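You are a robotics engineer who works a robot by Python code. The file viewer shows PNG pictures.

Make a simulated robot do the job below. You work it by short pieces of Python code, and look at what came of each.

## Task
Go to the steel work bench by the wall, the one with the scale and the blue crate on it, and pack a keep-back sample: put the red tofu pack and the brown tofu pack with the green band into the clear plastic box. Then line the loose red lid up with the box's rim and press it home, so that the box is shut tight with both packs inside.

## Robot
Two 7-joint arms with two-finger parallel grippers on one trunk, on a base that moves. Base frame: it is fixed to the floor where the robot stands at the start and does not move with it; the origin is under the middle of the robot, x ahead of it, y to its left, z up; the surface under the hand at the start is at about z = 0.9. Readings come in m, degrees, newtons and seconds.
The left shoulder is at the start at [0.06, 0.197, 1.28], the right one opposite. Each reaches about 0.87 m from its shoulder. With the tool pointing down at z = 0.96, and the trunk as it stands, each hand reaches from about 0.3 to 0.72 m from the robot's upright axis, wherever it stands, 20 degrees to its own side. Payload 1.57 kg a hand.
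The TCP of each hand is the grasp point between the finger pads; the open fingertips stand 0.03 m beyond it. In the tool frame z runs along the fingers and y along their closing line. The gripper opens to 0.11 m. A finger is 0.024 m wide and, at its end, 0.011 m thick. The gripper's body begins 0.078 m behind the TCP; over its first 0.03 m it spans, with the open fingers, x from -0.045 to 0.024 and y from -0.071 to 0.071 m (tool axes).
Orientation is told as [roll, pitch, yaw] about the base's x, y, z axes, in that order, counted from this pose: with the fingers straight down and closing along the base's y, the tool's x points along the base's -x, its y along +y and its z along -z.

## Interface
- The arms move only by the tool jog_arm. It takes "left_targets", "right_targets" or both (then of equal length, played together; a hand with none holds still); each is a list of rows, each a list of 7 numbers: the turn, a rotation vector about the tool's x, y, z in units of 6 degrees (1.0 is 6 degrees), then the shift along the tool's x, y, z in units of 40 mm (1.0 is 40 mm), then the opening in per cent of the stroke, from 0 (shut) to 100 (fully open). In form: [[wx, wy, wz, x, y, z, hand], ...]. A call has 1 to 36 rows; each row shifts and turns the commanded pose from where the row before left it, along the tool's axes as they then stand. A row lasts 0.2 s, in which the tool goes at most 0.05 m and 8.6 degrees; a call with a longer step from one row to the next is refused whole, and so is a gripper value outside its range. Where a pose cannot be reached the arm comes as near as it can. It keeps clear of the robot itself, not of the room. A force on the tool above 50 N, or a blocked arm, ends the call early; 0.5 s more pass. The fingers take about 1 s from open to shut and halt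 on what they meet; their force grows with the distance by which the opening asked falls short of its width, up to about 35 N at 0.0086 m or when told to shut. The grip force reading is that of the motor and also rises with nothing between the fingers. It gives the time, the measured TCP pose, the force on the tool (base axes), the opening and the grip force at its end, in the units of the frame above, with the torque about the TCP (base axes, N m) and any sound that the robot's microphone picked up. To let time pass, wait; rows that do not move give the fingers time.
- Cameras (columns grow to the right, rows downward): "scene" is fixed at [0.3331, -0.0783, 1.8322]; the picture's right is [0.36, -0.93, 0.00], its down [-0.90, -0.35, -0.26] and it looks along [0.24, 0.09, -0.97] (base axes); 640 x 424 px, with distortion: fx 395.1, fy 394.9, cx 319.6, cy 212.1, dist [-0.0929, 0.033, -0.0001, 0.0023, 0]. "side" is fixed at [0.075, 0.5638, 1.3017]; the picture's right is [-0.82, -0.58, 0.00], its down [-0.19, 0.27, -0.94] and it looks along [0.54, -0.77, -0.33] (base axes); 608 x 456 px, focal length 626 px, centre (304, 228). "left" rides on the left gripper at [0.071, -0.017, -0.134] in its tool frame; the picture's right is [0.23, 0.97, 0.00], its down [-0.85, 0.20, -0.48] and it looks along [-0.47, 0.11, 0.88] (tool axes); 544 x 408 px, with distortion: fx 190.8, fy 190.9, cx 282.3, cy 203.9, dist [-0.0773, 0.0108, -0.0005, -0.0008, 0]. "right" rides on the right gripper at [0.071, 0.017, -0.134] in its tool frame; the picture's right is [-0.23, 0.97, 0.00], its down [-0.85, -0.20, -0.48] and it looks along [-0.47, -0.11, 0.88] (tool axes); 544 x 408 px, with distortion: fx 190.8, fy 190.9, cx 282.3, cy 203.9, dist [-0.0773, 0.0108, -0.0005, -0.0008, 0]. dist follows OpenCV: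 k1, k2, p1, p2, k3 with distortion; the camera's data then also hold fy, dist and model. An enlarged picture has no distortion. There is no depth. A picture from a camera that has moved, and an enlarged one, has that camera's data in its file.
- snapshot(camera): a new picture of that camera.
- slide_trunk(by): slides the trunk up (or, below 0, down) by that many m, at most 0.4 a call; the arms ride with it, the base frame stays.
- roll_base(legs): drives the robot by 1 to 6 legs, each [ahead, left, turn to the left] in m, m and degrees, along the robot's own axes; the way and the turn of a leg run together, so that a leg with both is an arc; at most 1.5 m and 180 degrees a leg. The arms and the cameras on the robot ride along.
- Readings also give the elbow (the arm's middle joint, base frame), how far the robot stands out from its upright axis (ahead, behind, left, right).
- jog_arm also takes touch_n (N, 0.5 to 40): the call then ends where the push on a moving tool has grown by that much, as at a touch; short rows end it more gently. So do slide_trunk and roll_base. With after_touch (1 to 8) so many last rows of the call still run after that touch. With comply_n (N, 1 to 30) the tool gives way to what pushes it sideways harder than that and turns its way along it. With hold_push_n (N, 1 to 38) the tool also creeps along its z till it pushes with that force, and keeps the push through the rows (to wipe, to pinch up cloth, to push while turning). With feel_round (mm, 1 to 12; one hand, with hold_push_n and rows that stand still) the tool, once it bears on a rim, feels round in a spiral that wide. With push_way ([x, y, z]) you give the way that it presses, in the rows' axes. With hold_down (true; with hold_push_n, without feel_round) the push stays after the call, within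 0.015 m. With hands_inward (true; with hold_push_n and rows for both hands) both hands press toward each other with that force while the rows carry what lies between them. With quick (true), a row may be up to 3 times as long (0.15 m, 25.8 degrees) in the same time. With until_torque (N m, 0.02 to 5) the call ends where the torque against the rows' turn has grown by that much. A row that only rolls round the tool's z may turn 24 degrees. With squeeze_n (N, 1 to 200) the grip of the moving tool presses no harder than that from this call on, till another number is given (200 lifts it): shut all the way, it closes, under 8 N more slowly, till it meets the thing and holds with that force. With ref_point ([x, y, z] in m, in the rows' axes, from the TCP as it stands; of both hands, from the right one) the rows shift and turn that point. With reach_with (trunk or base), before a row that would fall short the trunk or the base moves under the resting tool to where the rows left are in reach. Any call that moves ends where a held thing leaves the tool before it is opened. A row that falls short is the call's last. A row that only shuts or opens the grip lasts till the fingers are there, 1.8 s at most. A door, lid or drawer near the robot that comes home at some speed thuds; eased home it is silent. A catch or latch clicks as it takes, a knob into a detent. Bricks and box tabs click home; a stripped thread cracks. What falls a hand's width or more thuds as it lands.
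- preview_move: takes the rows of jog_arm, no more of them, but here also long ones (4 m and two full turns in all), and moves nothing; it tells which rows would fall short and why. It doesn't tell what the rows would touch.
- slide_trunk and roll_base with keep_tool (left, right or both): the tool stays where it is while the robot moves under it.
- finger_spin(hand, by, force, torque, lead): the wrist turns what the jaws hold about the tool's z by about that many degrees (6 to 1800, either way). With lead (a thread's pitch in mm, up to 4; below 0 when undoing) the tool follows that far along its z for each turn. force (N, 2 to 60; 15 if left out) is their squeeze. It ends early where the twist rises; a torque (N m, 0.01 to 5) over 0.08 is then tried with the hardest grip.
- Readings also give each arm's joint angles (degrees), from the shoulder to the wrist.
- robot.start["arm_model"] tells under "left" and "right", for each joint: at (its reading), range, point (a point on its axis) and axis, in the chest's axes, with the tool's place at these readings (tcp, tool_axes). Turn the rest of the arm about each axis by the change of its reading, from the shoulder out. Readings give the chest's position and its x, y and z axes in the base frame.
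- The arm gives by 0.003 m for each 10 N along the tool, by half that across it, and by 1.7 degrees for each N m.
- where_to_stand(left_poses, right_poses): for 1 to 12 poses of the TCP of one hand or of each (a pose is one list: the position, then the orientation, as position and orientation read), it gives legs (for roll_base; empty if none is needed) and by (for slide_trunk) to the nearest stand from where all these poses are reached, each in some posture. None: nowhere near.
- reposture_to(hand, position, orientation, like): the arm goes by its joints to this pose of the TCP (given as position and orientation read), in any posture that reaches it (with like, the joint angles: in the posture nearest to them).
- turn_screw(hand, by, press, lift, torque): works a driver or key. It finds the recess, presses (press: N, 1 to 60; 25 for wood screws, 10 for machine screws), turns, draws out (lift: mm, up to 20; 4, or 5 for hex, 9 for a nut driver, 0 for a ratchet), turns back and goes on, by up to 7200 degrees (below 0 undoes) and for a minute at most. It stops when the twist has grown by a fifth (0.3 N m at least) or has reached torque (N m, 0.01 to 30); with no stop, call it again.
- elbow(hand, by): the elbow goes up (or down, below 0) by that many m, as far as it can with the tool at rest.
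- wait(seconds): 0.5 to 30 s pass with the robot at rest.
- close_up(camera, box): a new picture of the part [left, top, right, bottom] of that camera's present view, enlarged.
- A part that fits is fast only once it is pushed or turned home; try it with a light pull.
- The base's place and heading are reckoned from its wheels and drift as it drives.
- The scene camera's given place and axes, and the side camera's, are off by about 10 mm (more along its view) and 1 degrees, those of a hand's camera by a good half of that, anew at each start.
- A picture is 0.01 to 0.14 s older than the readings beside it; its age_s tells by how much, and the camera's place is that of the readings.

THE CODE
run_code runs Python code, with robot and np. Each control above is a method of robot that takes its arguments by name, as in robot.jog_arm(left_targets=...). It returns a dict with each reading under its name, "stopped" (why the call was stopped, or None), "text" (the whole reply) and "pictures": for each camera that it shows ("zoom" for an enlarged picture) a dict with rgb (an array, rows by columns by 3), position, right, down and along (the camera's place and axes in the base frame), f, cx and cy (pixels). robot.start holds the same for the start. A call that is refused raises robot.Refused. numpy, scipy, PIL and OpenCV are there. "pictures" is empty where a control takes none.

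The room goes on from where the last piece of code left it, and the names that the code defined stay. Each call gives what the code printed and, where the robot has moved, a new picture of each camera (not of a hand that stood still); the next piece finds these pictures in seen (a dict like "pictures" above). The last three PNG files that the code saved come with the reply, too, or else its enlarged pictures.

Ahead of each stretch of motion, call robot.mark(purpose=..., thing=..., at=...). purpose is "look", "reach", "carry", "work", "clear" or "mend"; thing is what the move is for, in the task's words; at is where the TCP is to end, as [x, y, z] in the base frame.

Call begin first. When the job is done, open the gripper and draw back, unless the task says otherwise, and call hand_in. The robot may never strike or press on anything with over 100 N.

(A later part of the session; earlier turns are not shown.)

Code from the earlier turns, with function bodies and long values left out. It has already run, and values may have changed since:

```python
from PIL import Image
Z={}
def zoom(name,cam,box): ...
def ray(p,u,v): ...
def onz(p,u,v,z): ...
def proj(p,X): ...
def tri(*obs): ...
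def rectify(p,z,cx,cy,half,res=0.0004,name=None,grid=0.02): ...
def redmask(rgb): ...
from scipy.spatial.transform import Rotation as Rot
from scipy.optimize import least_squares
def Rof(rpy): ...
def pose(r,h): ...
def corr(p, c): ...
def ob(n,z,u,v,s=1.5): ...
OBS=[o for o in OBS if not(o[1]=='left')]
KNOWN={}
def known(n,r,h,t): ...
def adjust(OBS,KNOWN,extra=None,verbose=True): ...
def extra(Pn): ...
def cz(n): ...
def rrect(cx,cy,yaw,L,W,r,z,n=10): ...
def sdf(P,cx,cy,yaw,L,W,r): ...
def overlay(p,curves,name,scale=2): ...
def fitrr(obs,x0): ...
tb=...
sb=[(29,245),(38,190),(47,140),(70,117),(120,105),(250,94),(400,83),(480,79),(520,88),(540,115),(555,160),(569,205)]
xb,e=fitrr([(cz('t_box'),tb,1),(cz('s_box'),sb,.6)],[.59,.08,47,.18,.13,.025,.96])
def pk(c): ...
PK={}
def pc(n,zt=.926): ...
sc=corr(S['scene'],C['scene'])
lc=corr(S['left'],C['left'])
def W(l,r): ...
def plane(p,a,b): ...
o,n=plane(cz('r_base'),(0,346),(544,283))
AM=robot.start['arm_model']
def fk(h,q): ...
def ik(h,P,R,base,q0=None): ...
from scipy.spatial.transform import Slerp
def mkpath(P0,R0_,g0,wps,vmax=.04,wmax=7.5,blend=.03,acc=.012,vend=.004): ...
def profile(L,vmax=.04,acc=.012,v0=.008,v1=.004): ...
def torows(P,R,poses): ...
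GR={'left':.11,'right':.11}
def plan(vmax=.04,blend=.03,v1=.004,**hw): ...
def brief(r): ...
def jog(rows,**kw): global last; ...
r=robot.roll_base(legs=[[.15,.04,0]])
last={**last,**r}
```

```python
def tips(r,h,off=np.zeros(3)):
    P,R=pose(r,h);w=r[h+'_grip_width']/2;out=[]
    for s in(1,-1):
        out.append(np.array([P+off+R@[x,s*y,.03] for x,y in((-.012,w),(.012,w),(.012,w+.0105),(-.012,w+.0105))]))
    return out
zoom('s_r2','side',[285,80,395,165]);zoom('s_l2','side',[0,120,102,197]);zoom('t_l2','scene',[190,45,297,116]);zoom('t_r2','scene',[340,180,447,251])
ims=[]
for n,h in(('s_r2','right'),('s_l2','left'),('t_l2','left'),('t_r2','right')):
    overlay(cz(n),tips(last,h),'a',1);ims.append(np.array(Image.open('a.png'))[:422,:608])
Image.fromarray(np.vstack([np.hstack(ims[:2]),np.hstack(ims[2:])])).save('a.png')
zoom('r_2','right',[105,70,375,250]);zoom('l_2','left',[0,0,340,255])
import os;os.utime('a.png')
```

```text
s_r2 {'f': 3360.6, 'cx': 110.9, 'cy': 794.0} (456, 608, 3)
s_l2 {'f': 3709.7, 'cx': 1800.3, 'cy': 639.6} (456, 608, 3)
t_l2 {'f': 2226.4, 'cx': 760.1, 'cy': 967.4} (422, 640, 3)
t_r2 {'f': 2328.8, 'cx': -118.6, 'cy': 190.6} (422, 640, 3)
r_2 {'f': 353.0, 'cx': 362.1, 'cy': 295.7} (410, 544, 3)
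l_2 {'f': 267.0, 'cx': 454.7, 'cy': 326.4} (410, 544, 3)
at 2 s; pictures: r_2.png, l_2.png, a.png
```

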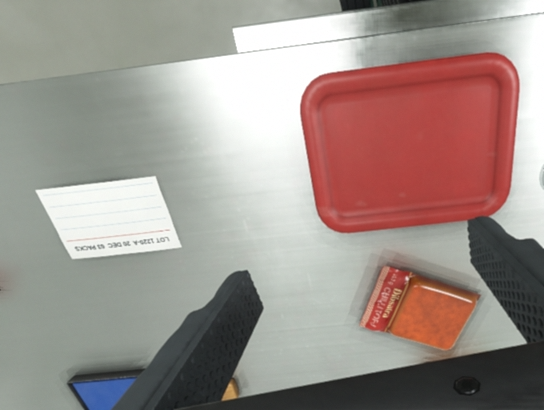

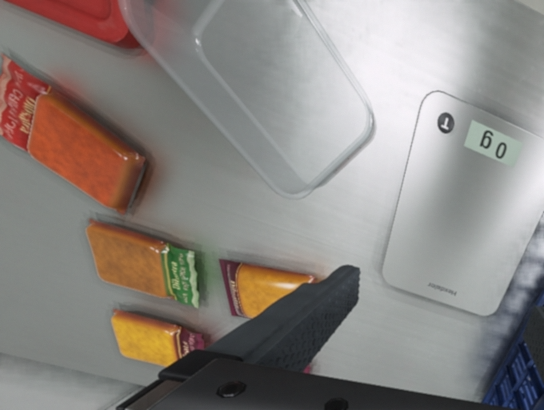

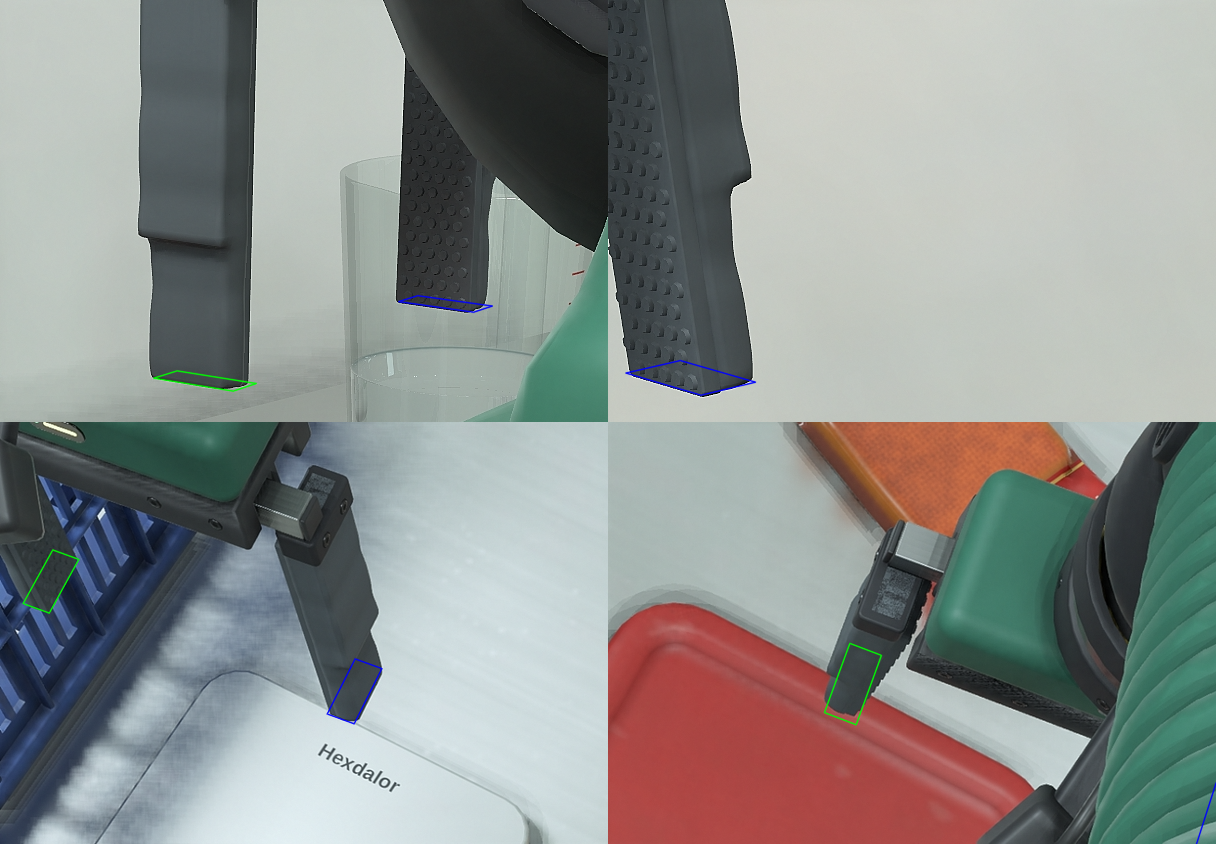

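```python
ob('p1','r_2',181.5,247);ob('p2','r_2',72.5,259);ob('p3','r_2',35.5,190);ob('rf1','r_2',383,265,2);ob('rf2','r_2',360,327,2);ob('rc','r_2',481,294,2)
ob('T','l_2',446,122.5);ob('d1','l_2',465,146,2);ob('d2','l_2',471,120,2);ob('d3','l_2',514,167,2);ob('gf1','l_2',196,253,2);ob('gf2','l_2',199,307,2);ob('rc','l_2',146,157,2);ob('rf1','l_2',3,53,2);ob('gc','l_2',87,220,2)
known('R2p',last,'right',[0,.065,.03]);ob('R2p','s_r2',188,383,3)
known('R2m',last,'right',[0,-.055,.03]);ob('R2m','s_r2',434,307,3)
known('L2m',last,'left',[0,-.055,.03]);ob('L2m','s_l2',58,384,3)
known('L2c',last,'left',[.0115,-.060,.03]);ob('L2c','t_l2',343,717-422,3)
known('R2c',last,'right',[.0115,.060,.03]);ob('R2c','t_r2',841-608,712-422,3)
C,Pn=adjust(OBS,KNOWN,extra)
xb,e=fitrr([(cz('t_box'),tb,1),(cz('s_box'),sb,.6)],xb);print('box',xb,e)
tp=cz('t_packs')
Pr=pk([(169,279),(265,207),(285,416),(383,344)]);Pg=pk([(335,211),(387,113),(175,131),(231,32)])
for n,P in(('red',Pr),('grn',Pg)):
    rear=P[:2].mean(0);fl=P[2:].mean(0);a=(fl-rear)/np.linalg.norm(fl-rear)
    PK[n]=dict(rear=rear,a=a,yaw=np.degrees(np.arctan2(a[1],a[0])),c=rear+a*.045);print(n,PK[n])
Rr=Rof([0,0,PK['red']['yaw']+180]);cr=PK['red']['c']
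rows=plan(right=[([cr[0],cr[1],1.04],Rr,.104),([cr[0],cr[1],.985],Rr,None)])
print(len(rows['right_targets']));print(robot.preview_move(**rows)['text'])
```

```text
scene [0.0032 0.0026 0.017 ] [-0.0237  0.2177 -0.5249]
side [0.0005 0.006  0.0024] [-0.4415 -0.0697 -0.6152]
left [0.0038 0.0011 0.0067] [-0.2327 -0.0349  0.4183]
right [ 0.0008 -0.0008  0.0023] [-0.0929  0.2552  0.2145]
T [0.5817 0.2444 0.9202]
d1 [0.5968 0.268  0.9182]
d2 [0.5734 0.2708 0.9183]
d3 [0.6036 0.327  0.9183]
d4 [0.5804 0.3297 0.9183]
gc [ 0.7717 -0.1671  0.9143]
gf1 [ 0.7858 -0.0479  0.9156]
gf2 [ 0.8694 -0.0585  0.9182]
mk [ 0.4712 -0.6337  0.9091]
p1 [ 0.5567 -0.3961  0.8999]
p2 [ 0.5417 -0.5214  0.9001]
p3 [ 0.4658 -0.5112  0.9001]
rc [ 0.6859 -0.08    0.9113]
rf1 [ 0.6232 -0.1809  0.9176]
rf2 [ 0.6941 -0.2255  0.9147]
box [ 0.5857  0.0796 47.1514  0.1838  0.1306  0.0256  0.9601] 0.0011690620873994445
[[ 0.6853 -0.0802  0.913 ]
 [ 0.7574 -0.1227  0.913 ]
 [ 0.625  -0.1814  0.913 ]
 [ 0.695  -0.2255  0.913 ]] 0.08373649262509548 0.082694941084827 0.11782328497688592
[[ 0.7722 -0.1672  0.913 ]
 [ 0.8539 -0.1779  0.913 ]
 [ 0.7873 -0.0478  0.913 ]
 [ 0.8723 -0.0586  0.913 ]] 0.08242268015727158 0.08571492045854548 0.12037327582767814
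red {'rear': array([ 0.7214, -0.1014,  0.913 ]), 'a': array([-0.5155, -0.8569,  0.    ]), 'yaw': np.float64(-121.02809235592716), 'c': array([ 0.6982, -0.14  ,  0.913 ])}
grn {'rear': array([ 0.8131, -0.1726,  0.913 ]), 'a': array([0.1387, 0.9903, 0.    ]), 'yaw': np.float64(82.0274123771406), 'c': array([ 0.8193, -0.128 ,  0.913 ])}
14
every row is in reach
at 2 s; pictures: scene, side
```

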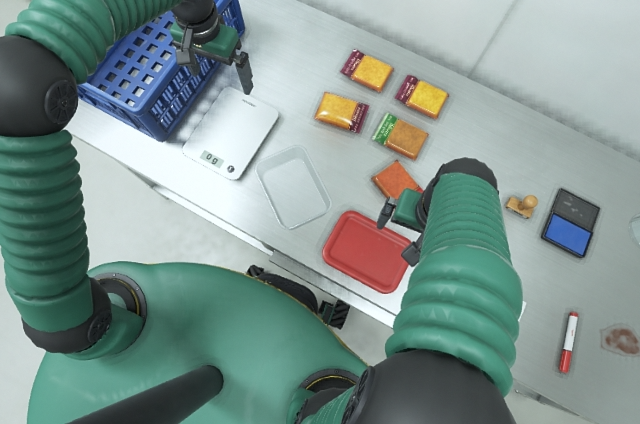

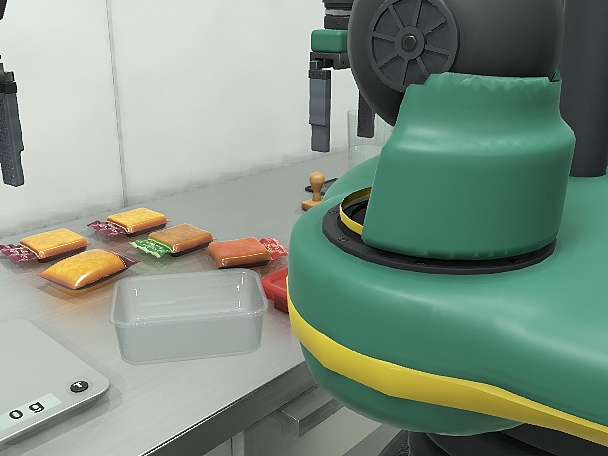

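```python
rows=plan(right=[([cr[0],cr[1],1.03],Rr,.1),([cr[0],cr[1],.975],Rr,None)])
robot.mark(purpose='reach',thing='red tofu pack',at=[cr[0],cr[1],.936])
r=jog(rows)
zoom('r_3','right',[160,100,400,280])
overlay(cz('r_3'),pc('red',.924)+tips(last,'right'),'a')
```

```text
t 5.7 stopped: None
  left [0.7003, 0.2755, 1.1394] [-0.1, 0.1, 0.1] F [-0.3, 0.5, 0.2] T [0.0, 0.0, 0.01] w 0.1099 0.0
  right [0.6981, -0.141, 0.9751] [-0.1, -0.1, 58.5] F [0.2, 0.3, 0.1] T [0.0, 0.02, 0.0] w 0.1012 0.0
  | right joints allow a turn about the tool's z of: [210.0, -150.0]
r_3 {'f': 409.7, 'cx': 276.9, 'cy': 236.9} (410, 544, 3)
at 6 s; pictures: scene, right, side, r_3.png, a.png
```

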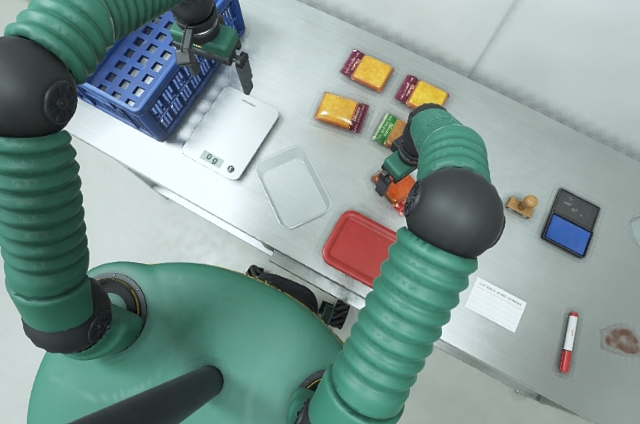

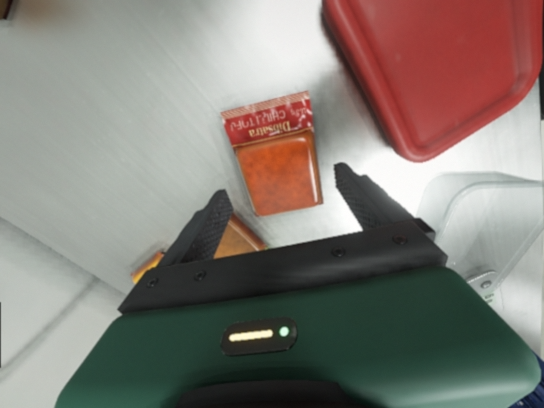

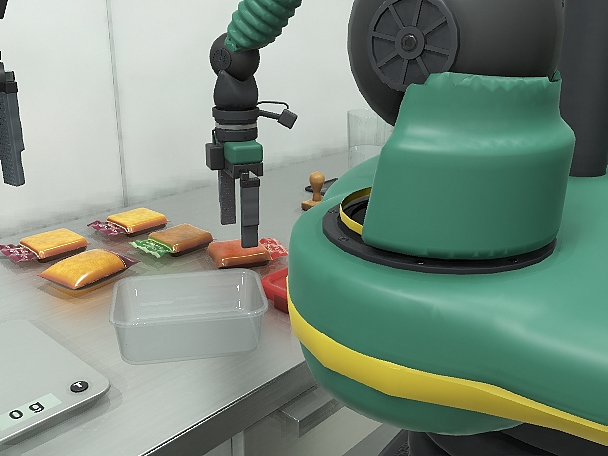

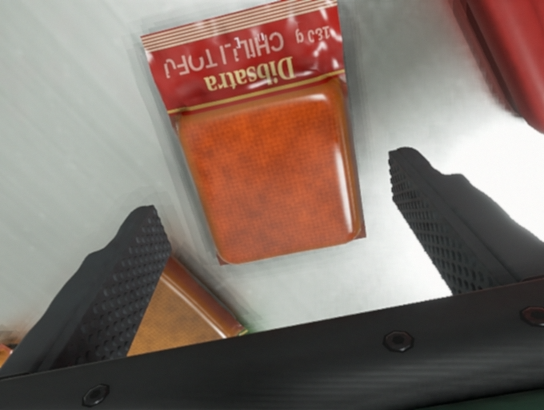

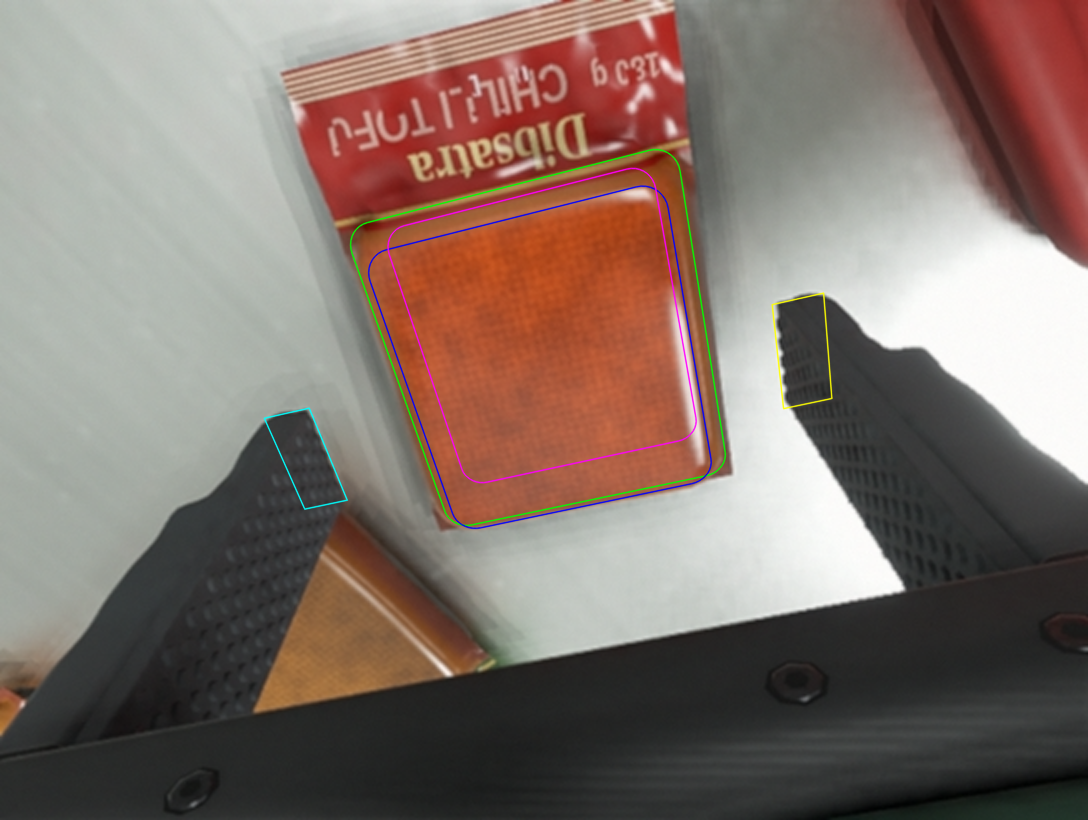

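```python
rows=plan(right=[([cr[0],cr[1],.937],Rr,None)])
rows['right_targets'].append([0,0,0,0,0,0,0])
r=jog(rows,squeeze_n=12)
zoom('r_4','right',[160,100,400,280]);zoom('s_4','side',[195,205,305,287])
```

```text
t 10.1 stopped: None
  left [0.7002, 0.2755, 1.1394] [-0.1, 0.1, 0.1] F [-0.2, 0.0, -0.2] T [-0.01, 0.01, 0.0] w 0.1099 0.0
  right [0.6973, -0.1395, 0.9377] [0.1, 0.2, 59.2] F [-0.5, -0.5, 0.8] T [0.02, -0.06, 0.0] w 0.0713 9.8
  | right joints allow a turn about the tool's z of: [210.0, -150.0]
r_4 {'f': 409.7, 'cx': 276.9, 'cy': 236.9} (410, 544, 3)
s_4 {'f': 3462.4, 'cx': 602.5, 'cy': 128.5} (456, 608, 3)
at 10 s; pictures: scene, right, side, r_4.png, s_4.png
```

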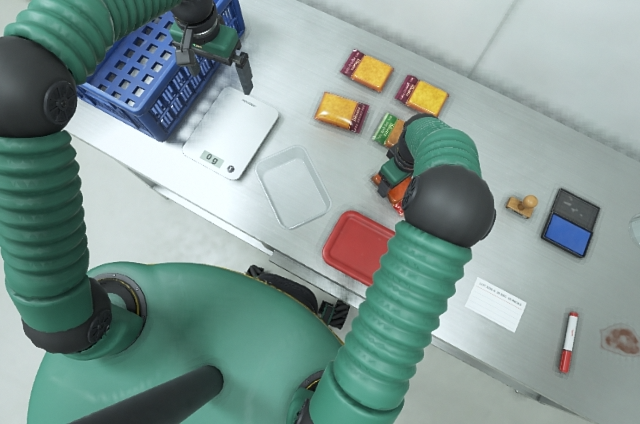

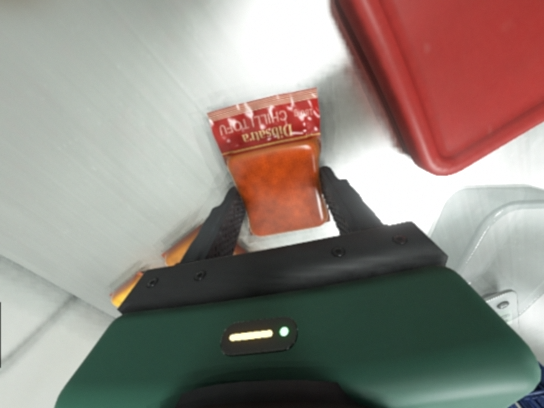

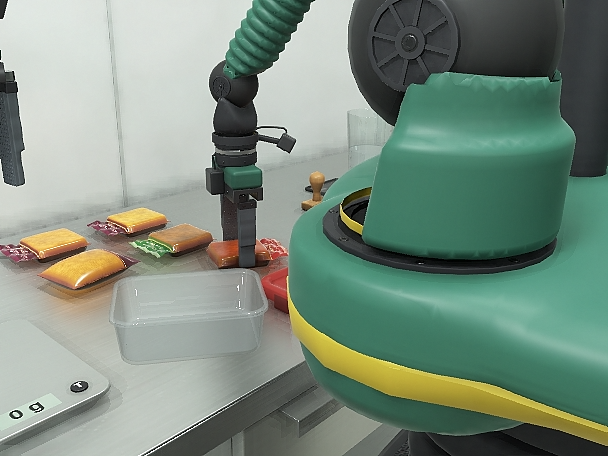

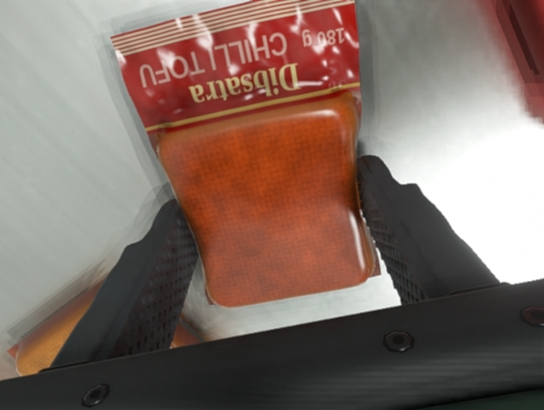

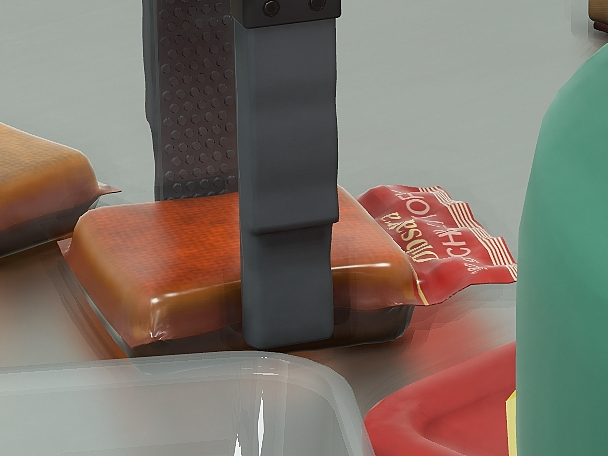

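```python
ub=np.array([np.cos(np.radians(xb[2])),np.sin(np.radians(xb[2])),0]);vb=np.cross([0,0,1],ub);cb=np.array([xb[0],xb[1],0]);ez=np.array([0,0,1.])
Rb=Rof([0,0,xb[2]]);pr=cb+.008*ub
P,_=pose(last,'right')
rows=plan(right=[([P[0],P[1],1.03],Rr,None),(pr+1.035*ez,Rb,None),(pr+1.012*ez,Rb,None)],vmax=.035)
print(robot.preview_move(**rows)['text'])
robot.mark(purpose='carry',thing='red tofu pack',at=list(pr+.941*ez))
r=jog(rows)
zoom('r_5','right',[150,90,410,285]);zoom('s_5','side',[90,190,290,375])
def boxc(xb): return [rrect(*xb),rrect(*xb[:3],xb[3]-.022,xb[4]-.022,.018,.9)]
overlay(cz('r_5'),boxc(xb)+tips(last,'right'),'a')
```

```text
every row is in reach
t 12.6 stopped: stopped in row 10 (right hand): the held thing left the tool; the commanded pose is now the measured one
  left [0.7003, 0.2749, 1.1384] [-0.1, 0.1, 0.1] F [0.1, 0.8, 0.1] T [0.0, 0.01, -0.03] w 0.1099 0.1
  right [0.6307, 0.0022, 1.0334] [-0.5, 0.1, 51.4] F [0.5, -0.7, -0.9] T [0.0, 0.01, 0.0] w 0.0607 0.1
  | right joints allow a turn about the tool's z of: [70.0, -190.0]
  | stopped in row 10 (right hand): the held thing left the tool; the commanded pose is now the measured one
r_5 {'f': 374.6, 'cx': 276.4, 'cy': 240.0} (410, 544, 3)
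s_5 {'f': 1544.1, 'cx': 585.0, 'cy': 93.7} (456, 608, 3)
at 13 s; pictures: scene, right, side, r_5.png, s_5.png, a.png
```

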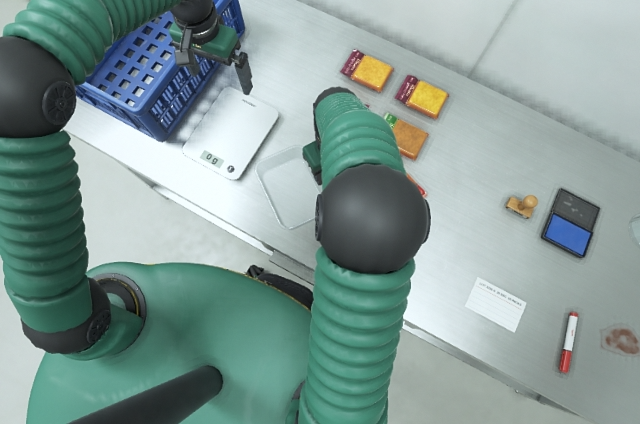

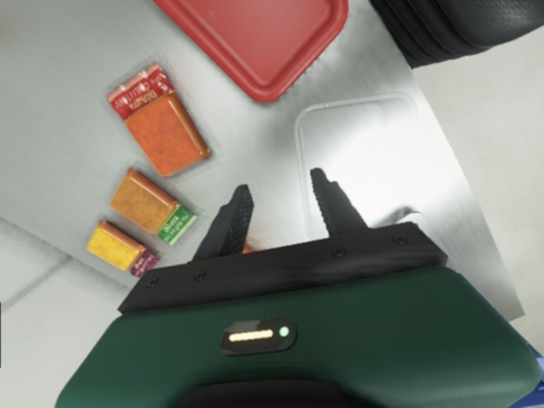

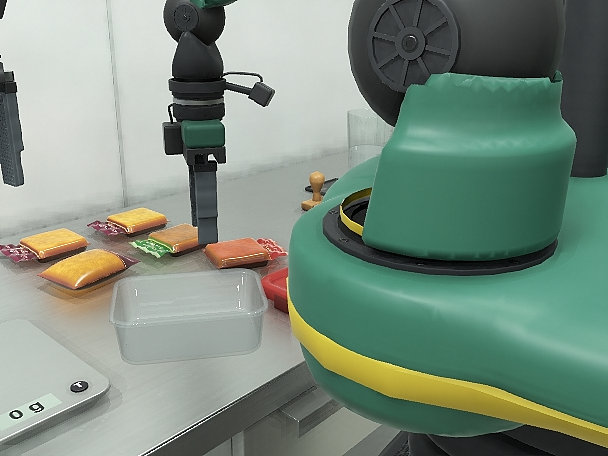

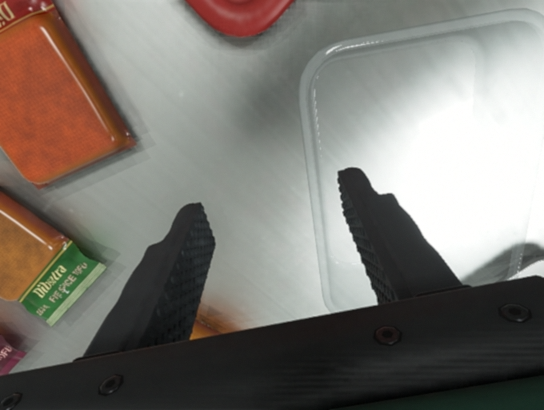

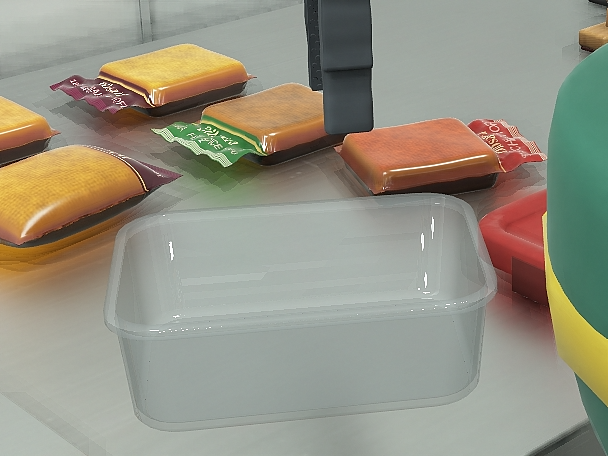

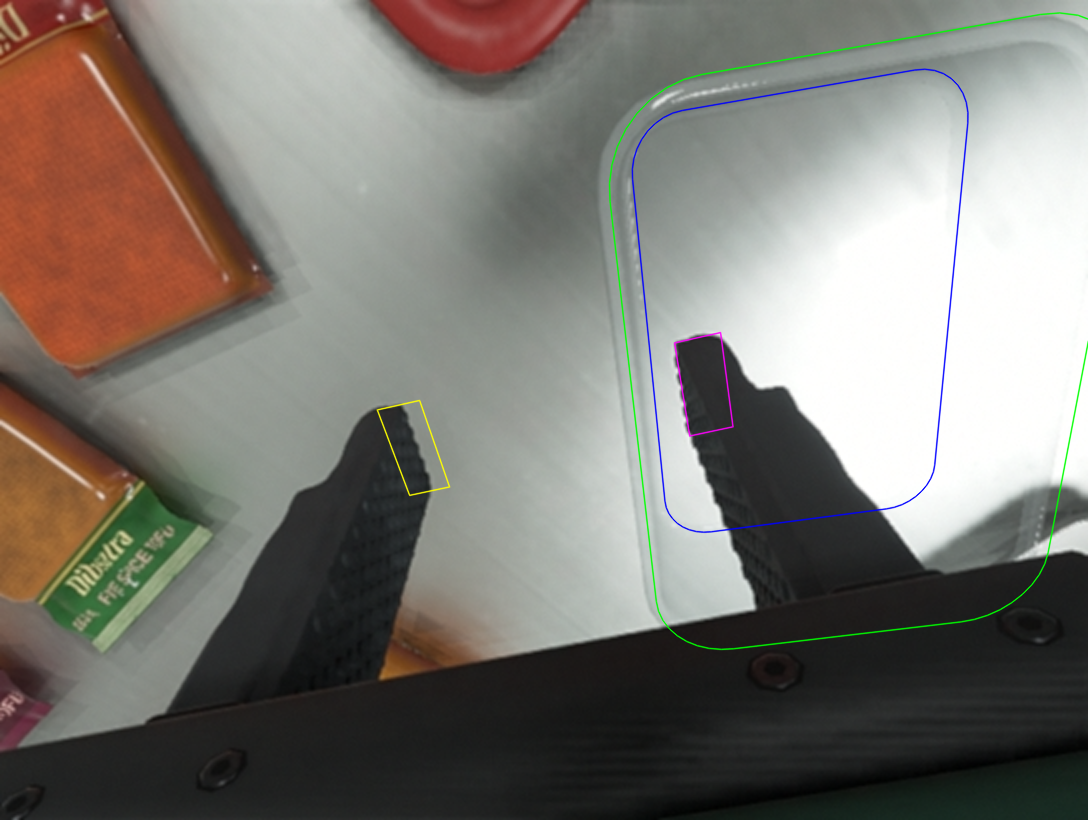

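```python
zoom('s_red2','side',[198,222,300,284])
zoom('r_6','right',[90,50,250,190])
r=robot.snapshot(camera='right');print(r['text'])
overlay(cz('s_red2'),pc('red',.924),'a');overlay(cz('r_6'),pc('red',.924),'b')
Image.fromarray(np.vstack([Z['s_red']['rgb'],Z['s_red2']['rgb']])).save('c.png')
```

```text
s_red2 {'f': 3734.0, 'cx': 631.8, 'cy': 79.0} (456, 608, 3)
r_6 {'f': 491.0, 'cx': 591.7, 'cy': 445.3} (410, 544, 3)
taken
at 16 s; pictures: a.png, b.png, c.png
```

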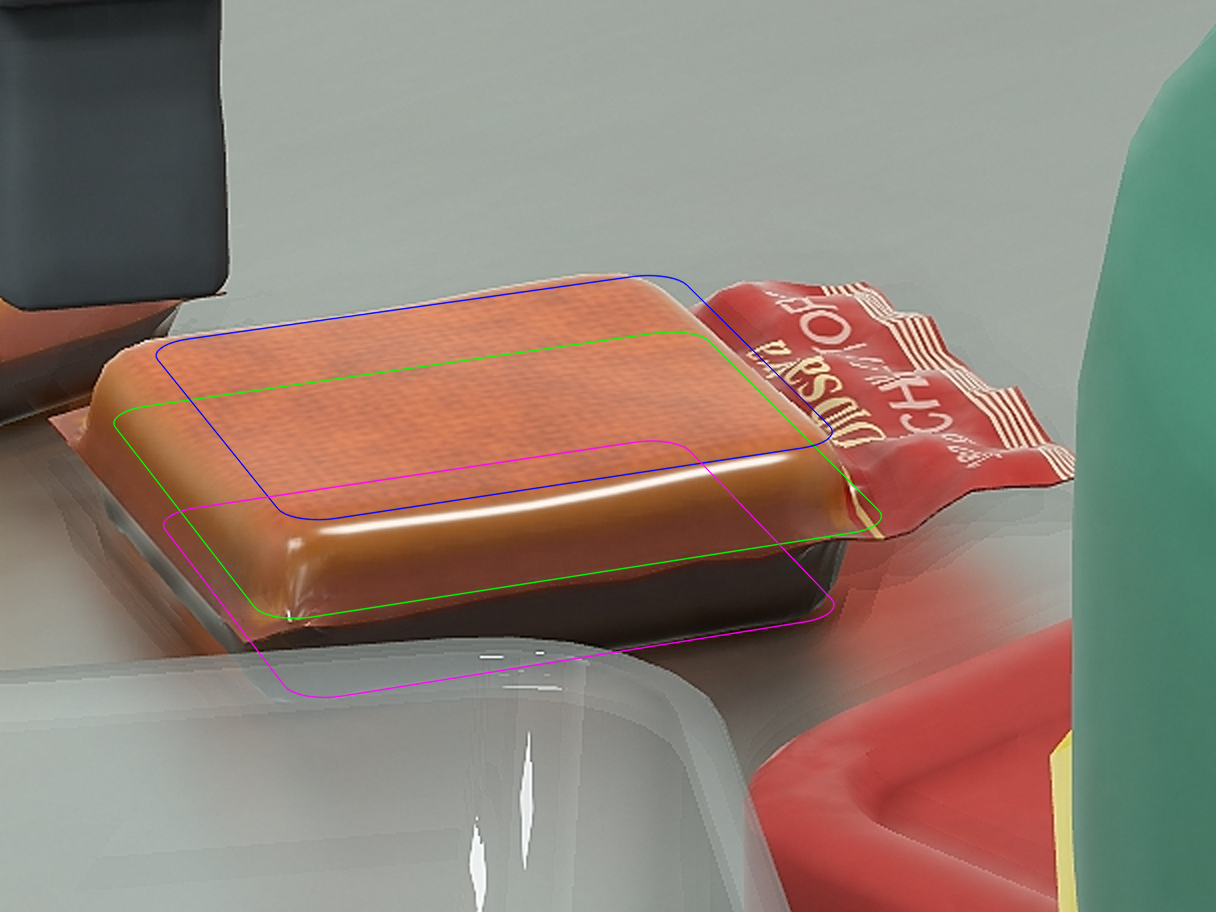

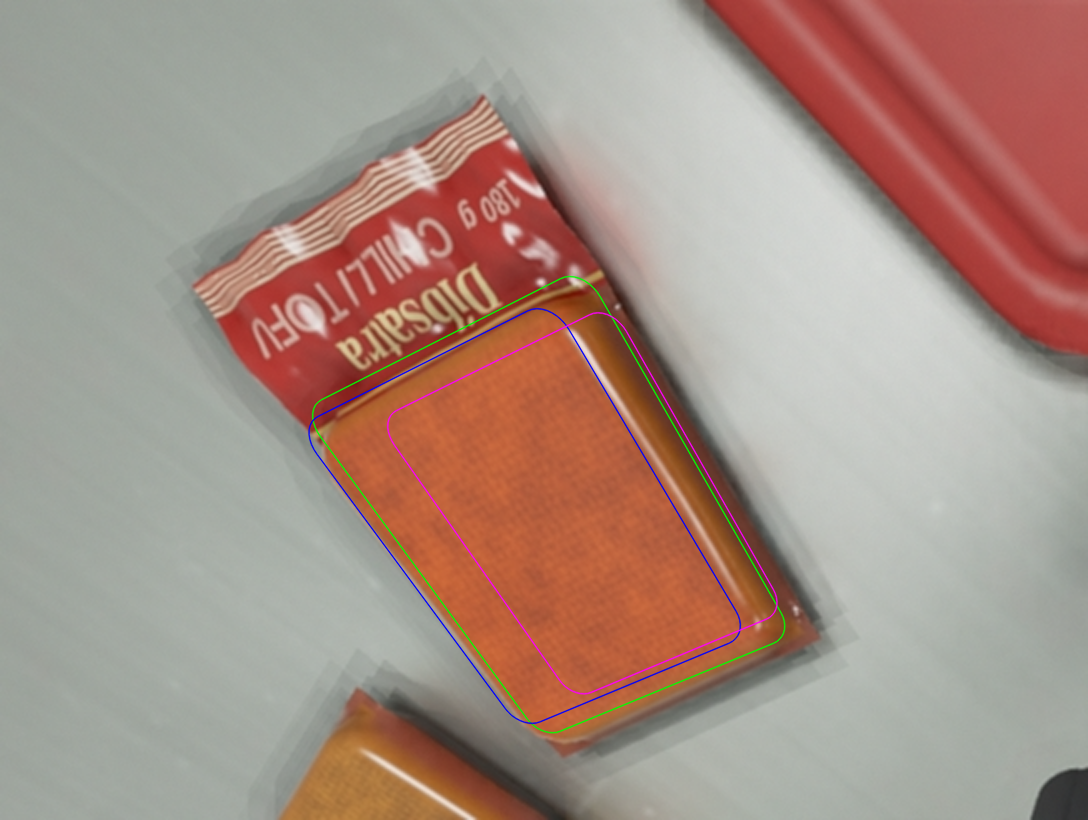

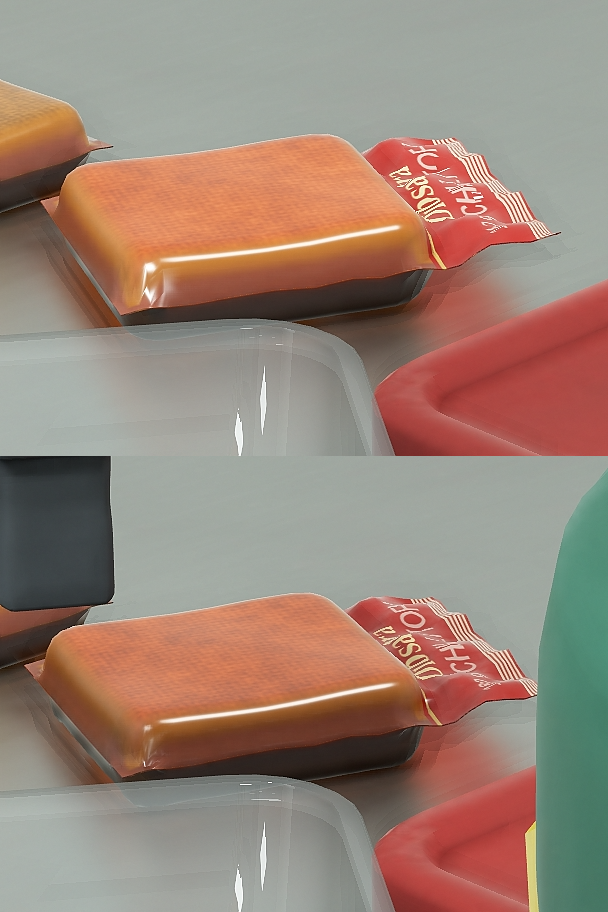

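```python
p=cz('r_6')
P=np.array([onz(p,u/2,v/2,z) for u,v,z in[(820,636,.911),(566,758,.911),(484,95,.917),(192,286,.915)]]);print(P)
rear=P[:2].mean(0);a=P[2:].mean(0)-rear;a[2]=0;a/=np.linalg.norm(a)
PK['red']=dict(rear=rear,a=a,yaw=np.degrees(np.arctan2(a[1],a[0])),c=rear+a*.045);print(PK['red'])
cr=PK['red']['c'];Rr=Rof([0,0,PK['red']['yaw']+180]);GR['right']=.061
rows=plan(right=[([cr[0],cr[1],1.0],Rr,.098),([cr[0],cr[1],.9325],Rr,None)],blend=.025)
rows['right_targets'].append([0,0,0,0,0,0,0])
robot.mark(purpose='mend',thing='red tofu pack',at=[cr[0],cr[1],.9325])
r=jog({'right_targets':rows['right_targets'][:-1]},squeeze_n=200)
print(r['right_position'])
zoom('r_4','right',[160,100,400,280]);zoom('s_4','side',[195,205,305,287])
```

```text
[[ 0.6834 -0.0772  0.911 ]
 [ 0.757  -0.1165  0.911 ]
 [ 0.6251 -0.1814  0.917 ]
 [ 0.6978 -0.2212  0.915 ]]
{'rear': array([ 0.7202, -0.0969,  0.911 ]), 'a': array([-0.4906, -0.8714,  0.    ]), 'yaw': np.float64(-119.37782675408637), 'c': array([ 0.6982, -0.1361,  0.911 ])}
t 18.1 stopped: None
  left [0.6998, 0.2749, 1.1387] [-0.1, 0.1, 0.1] F [0.6, -0.4, -0.4] T [-0.01, -0.01, 0.01] w 0.1099 0.0
  right [0.699, -0.1367, 0.9335] [0.4, -0.3, 60.7] F [0.3, -0.2, -0.4] T [0.02, -0.02, 0.01] w 0.0986 0.1
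  | right joints allow a turn about the tool's z of: [220.0, -150.0]
[0.699, -0.1367, 0.9335]
r_4 {'f': 409.7, 'cx': 276.9, 'cy': 236.9} (410, 544, 3)
s_4 {'f': 3462.4, 'cx': 602.5, 'cy': 128.5} (456, 608, 3)
at 18 s; pictures: scene, right, side, r_4.png, s_4.png
```

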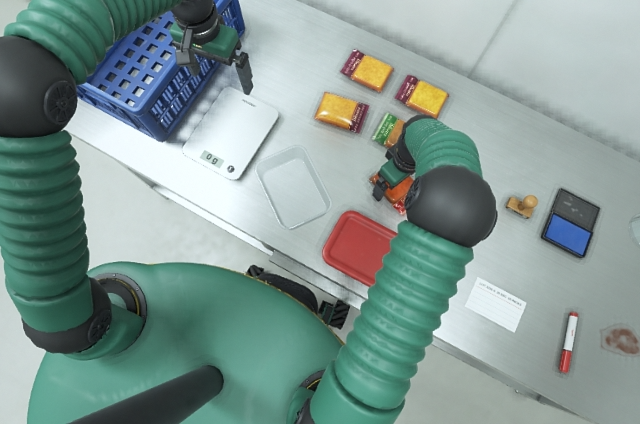

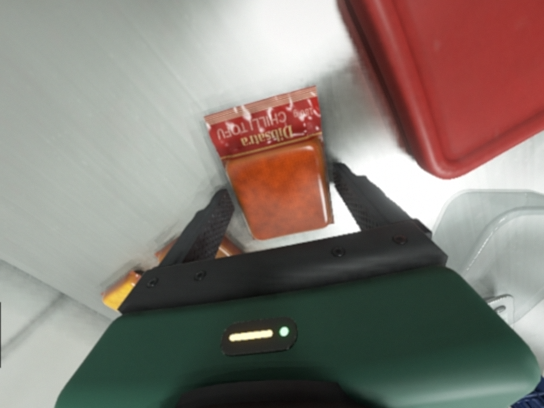

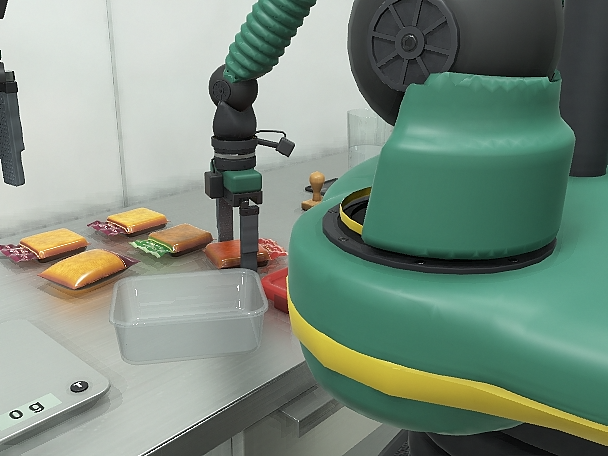

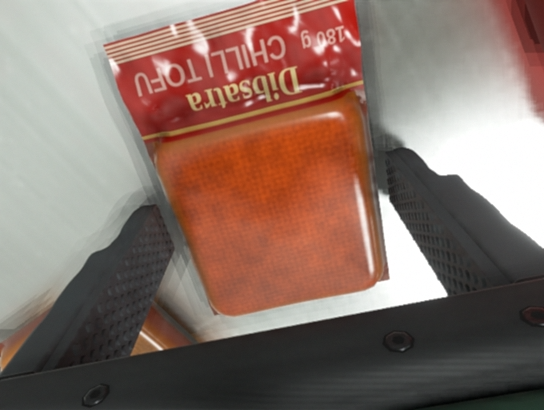

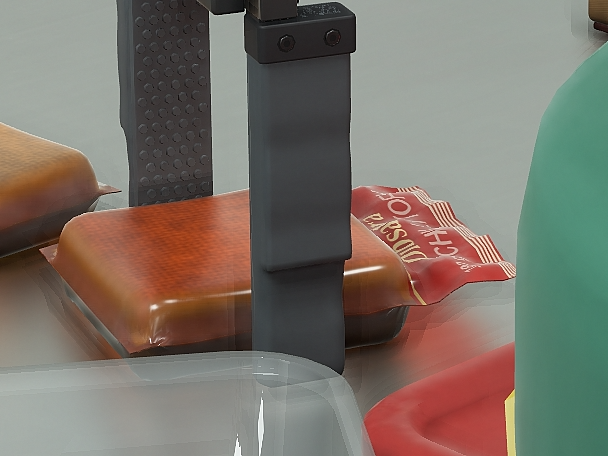

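```python
g=GR['right']/.0011
r=jog({'right_targets':[[0,0,0,0,0,.0015/.04,g],[0,0,0,0,0,0,0]]},squeeze_n=20)
zoom('r_4','right',[160,100,400,280]);zoom('s_4','side',[195,205,305,287])
```

```text
t 20.0 stopped: None
  left [0.6987, 0.2759, 1.1384] [-0.1, 0.1, 0.1] F [-0.1, 0.3, -0.2] T [0.0, -0.01, 0.0] w 0.1099 0.2
  right [0.6992, -0.137, 0.9308] [0.4, -0.2, 60.6] F [-1.2, 0.3, 0.6] T [-0.03, -0.04, -0.02] w 0.0693 12.4
  | right joints allow a turn about the tool's z of: [220.0, -150.0]
r_4 {'f': 409.7, 'cx': 276.9, 'cy': 236.9} (410, 544, 3)
s_4 {'f': 3462.4, 'cx': 602.5, 'cy': 128.5} (456, 608, 3)
at 20 s; pictures: scene, right, side, r_4.png, s_4.png
```

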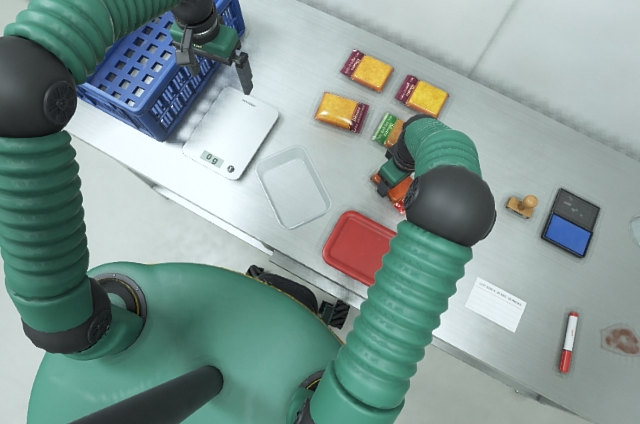

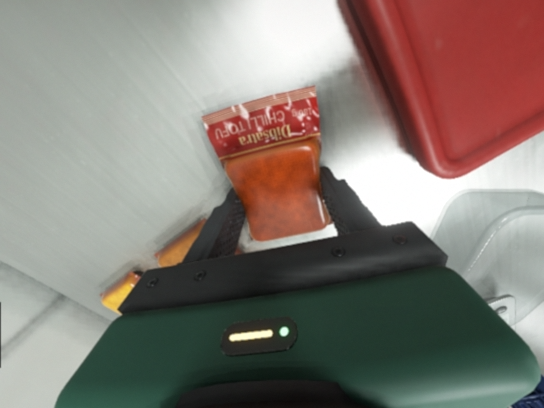

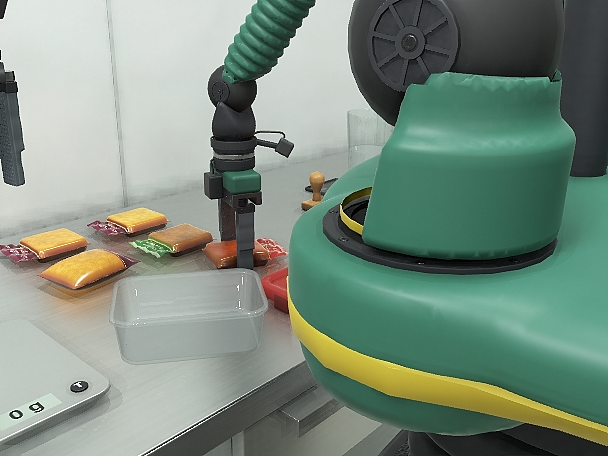

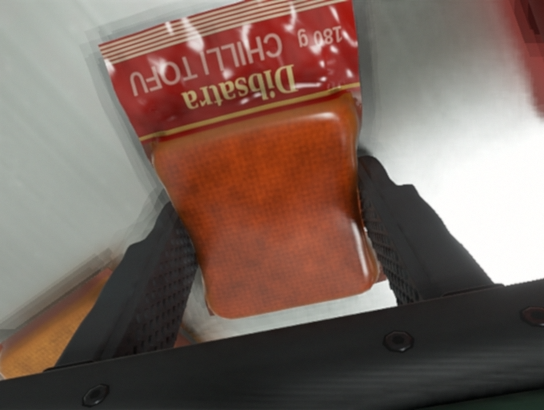

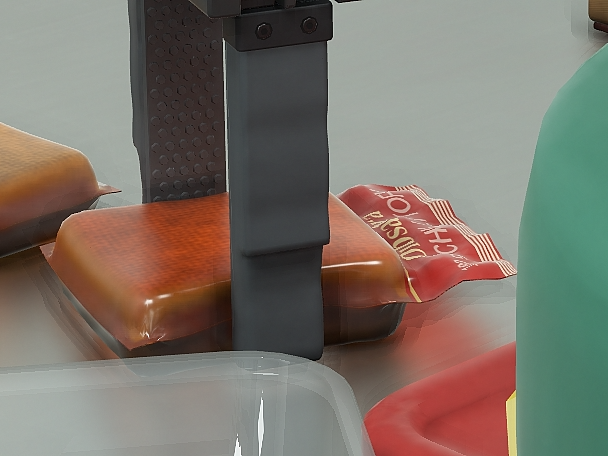

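```python
robot.mark(purpose='carry',thing='red tofu pack',at=list(pr+.936*ez))
r=jog({'right_targets':[[0,0,0,0,0,-d/.04,0] for d in(.002,.004,.006,.008,.008,.006)]})
zoom('r_4','right',[160,100,400,280]);zoom('s_4','side',[195,190,305,272])
```

```text
t 21.6 stopped: None
  left [0.6989, 0.2758, 1.1383] [-0.1, 0.1, 0.1] F [0.2, -0.1, -0.3] T [0.03, 0.0, 0.02] w 0.1099 0.1
  right [0.7001, -0.137, 0.9645] [0.2, -0.3, 60.7] F [0.1, 0.0, -1.5] T [-0.01, -0.03, 0.0] w 0.0648 17.6
  | right joints allow a turn about the tool's z of: [220.0, -150.0]
r_4 {'f': 409.7, 'cx': 276.9, 'cy': 236.9} (410, 544, 3)
s_4 {'f': 3462.4, 'cx': 602.5, 'cy': 211.4} (456, 608, 3)
at 22 s; pictures: scene, right, side, r_4.png, s_4.png
```

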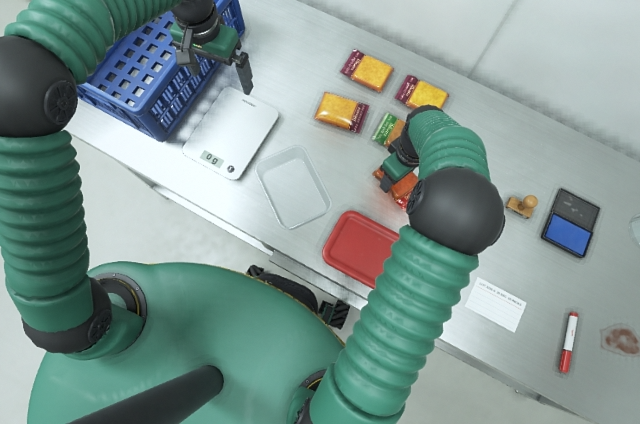

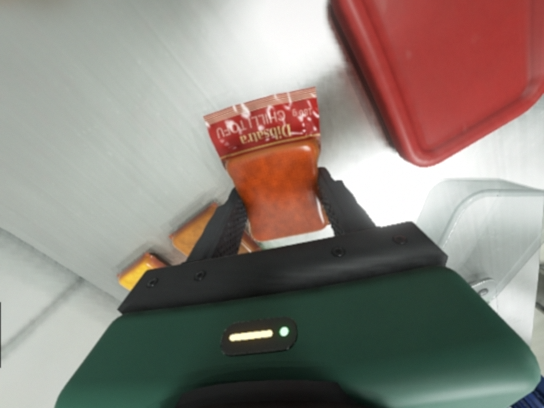

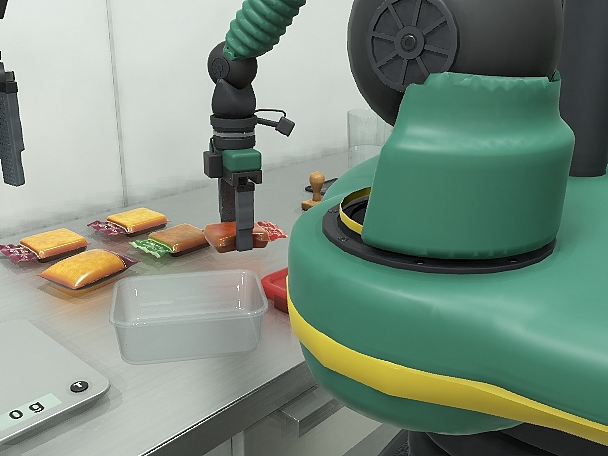

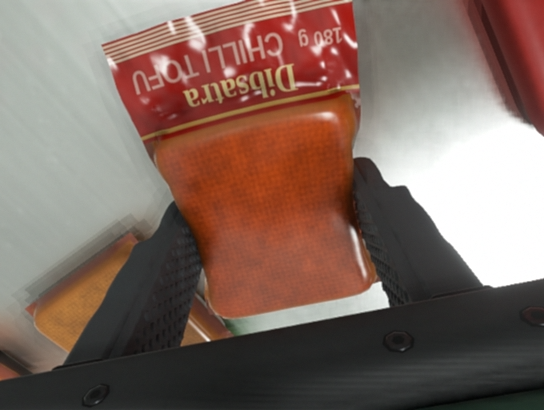

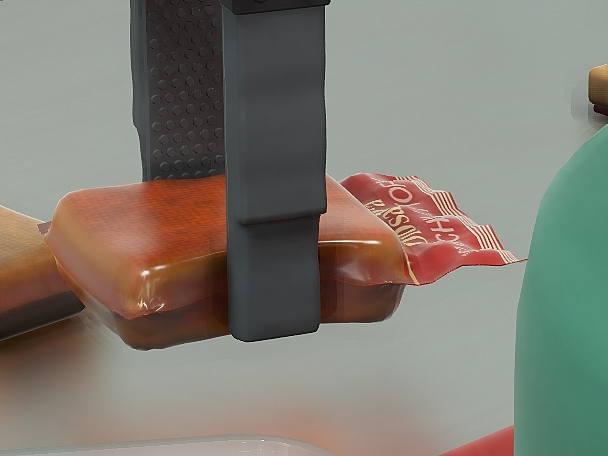

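```python
P,_=pose(last,'right')
rows=plan(right=[([P[0]-.005,P[1]+.01,1.02],Rr,None),(pr+1.025*ez,Rb,None),(pr+1.003*ez,Rb,None)],vmax=.03,blend=.025)
r=jog(rows,squeeze_n=18)
zoom('r_5','right',[150,80,420,285]);zoom('s_5','side',[90,190,290,375])
overlay(cz('r_5'),boxc(xb)+tips(last,'right'),'a');overlay(cz('s_5'),boxc(xb)+tips(last,'right'),'b')
```

```text
t 25.4 stopped: None
  left [0.6991, 0.2766, 1.1384] [-0.2, 0.1, 0.1] F [-0.1, 0.0, -0.6] T [0.02, 0.03, 0.02] w 0.1099 0.0
  right [0.5892, 0.086, 1.0032] [-0.1, -0.1, 47.2] F [0.1, 0.1, -1.7] T [-0.01, 0.03, 0.0] w 0.0645 17.2
  | right joints allow a turn about the tool's z of: [0.0, -200.0]
r_5 {'f': 356.2, 'cx': 265.3, 'cy': 249.0} (410, 544, 3)
s_5 {'f': 1544.1, 'cx': 585.0, 'cy': 93.7} (456, 608, 3)
at 26 s; pictures: scene, right, side, s_5.png, a.png, b.png
```

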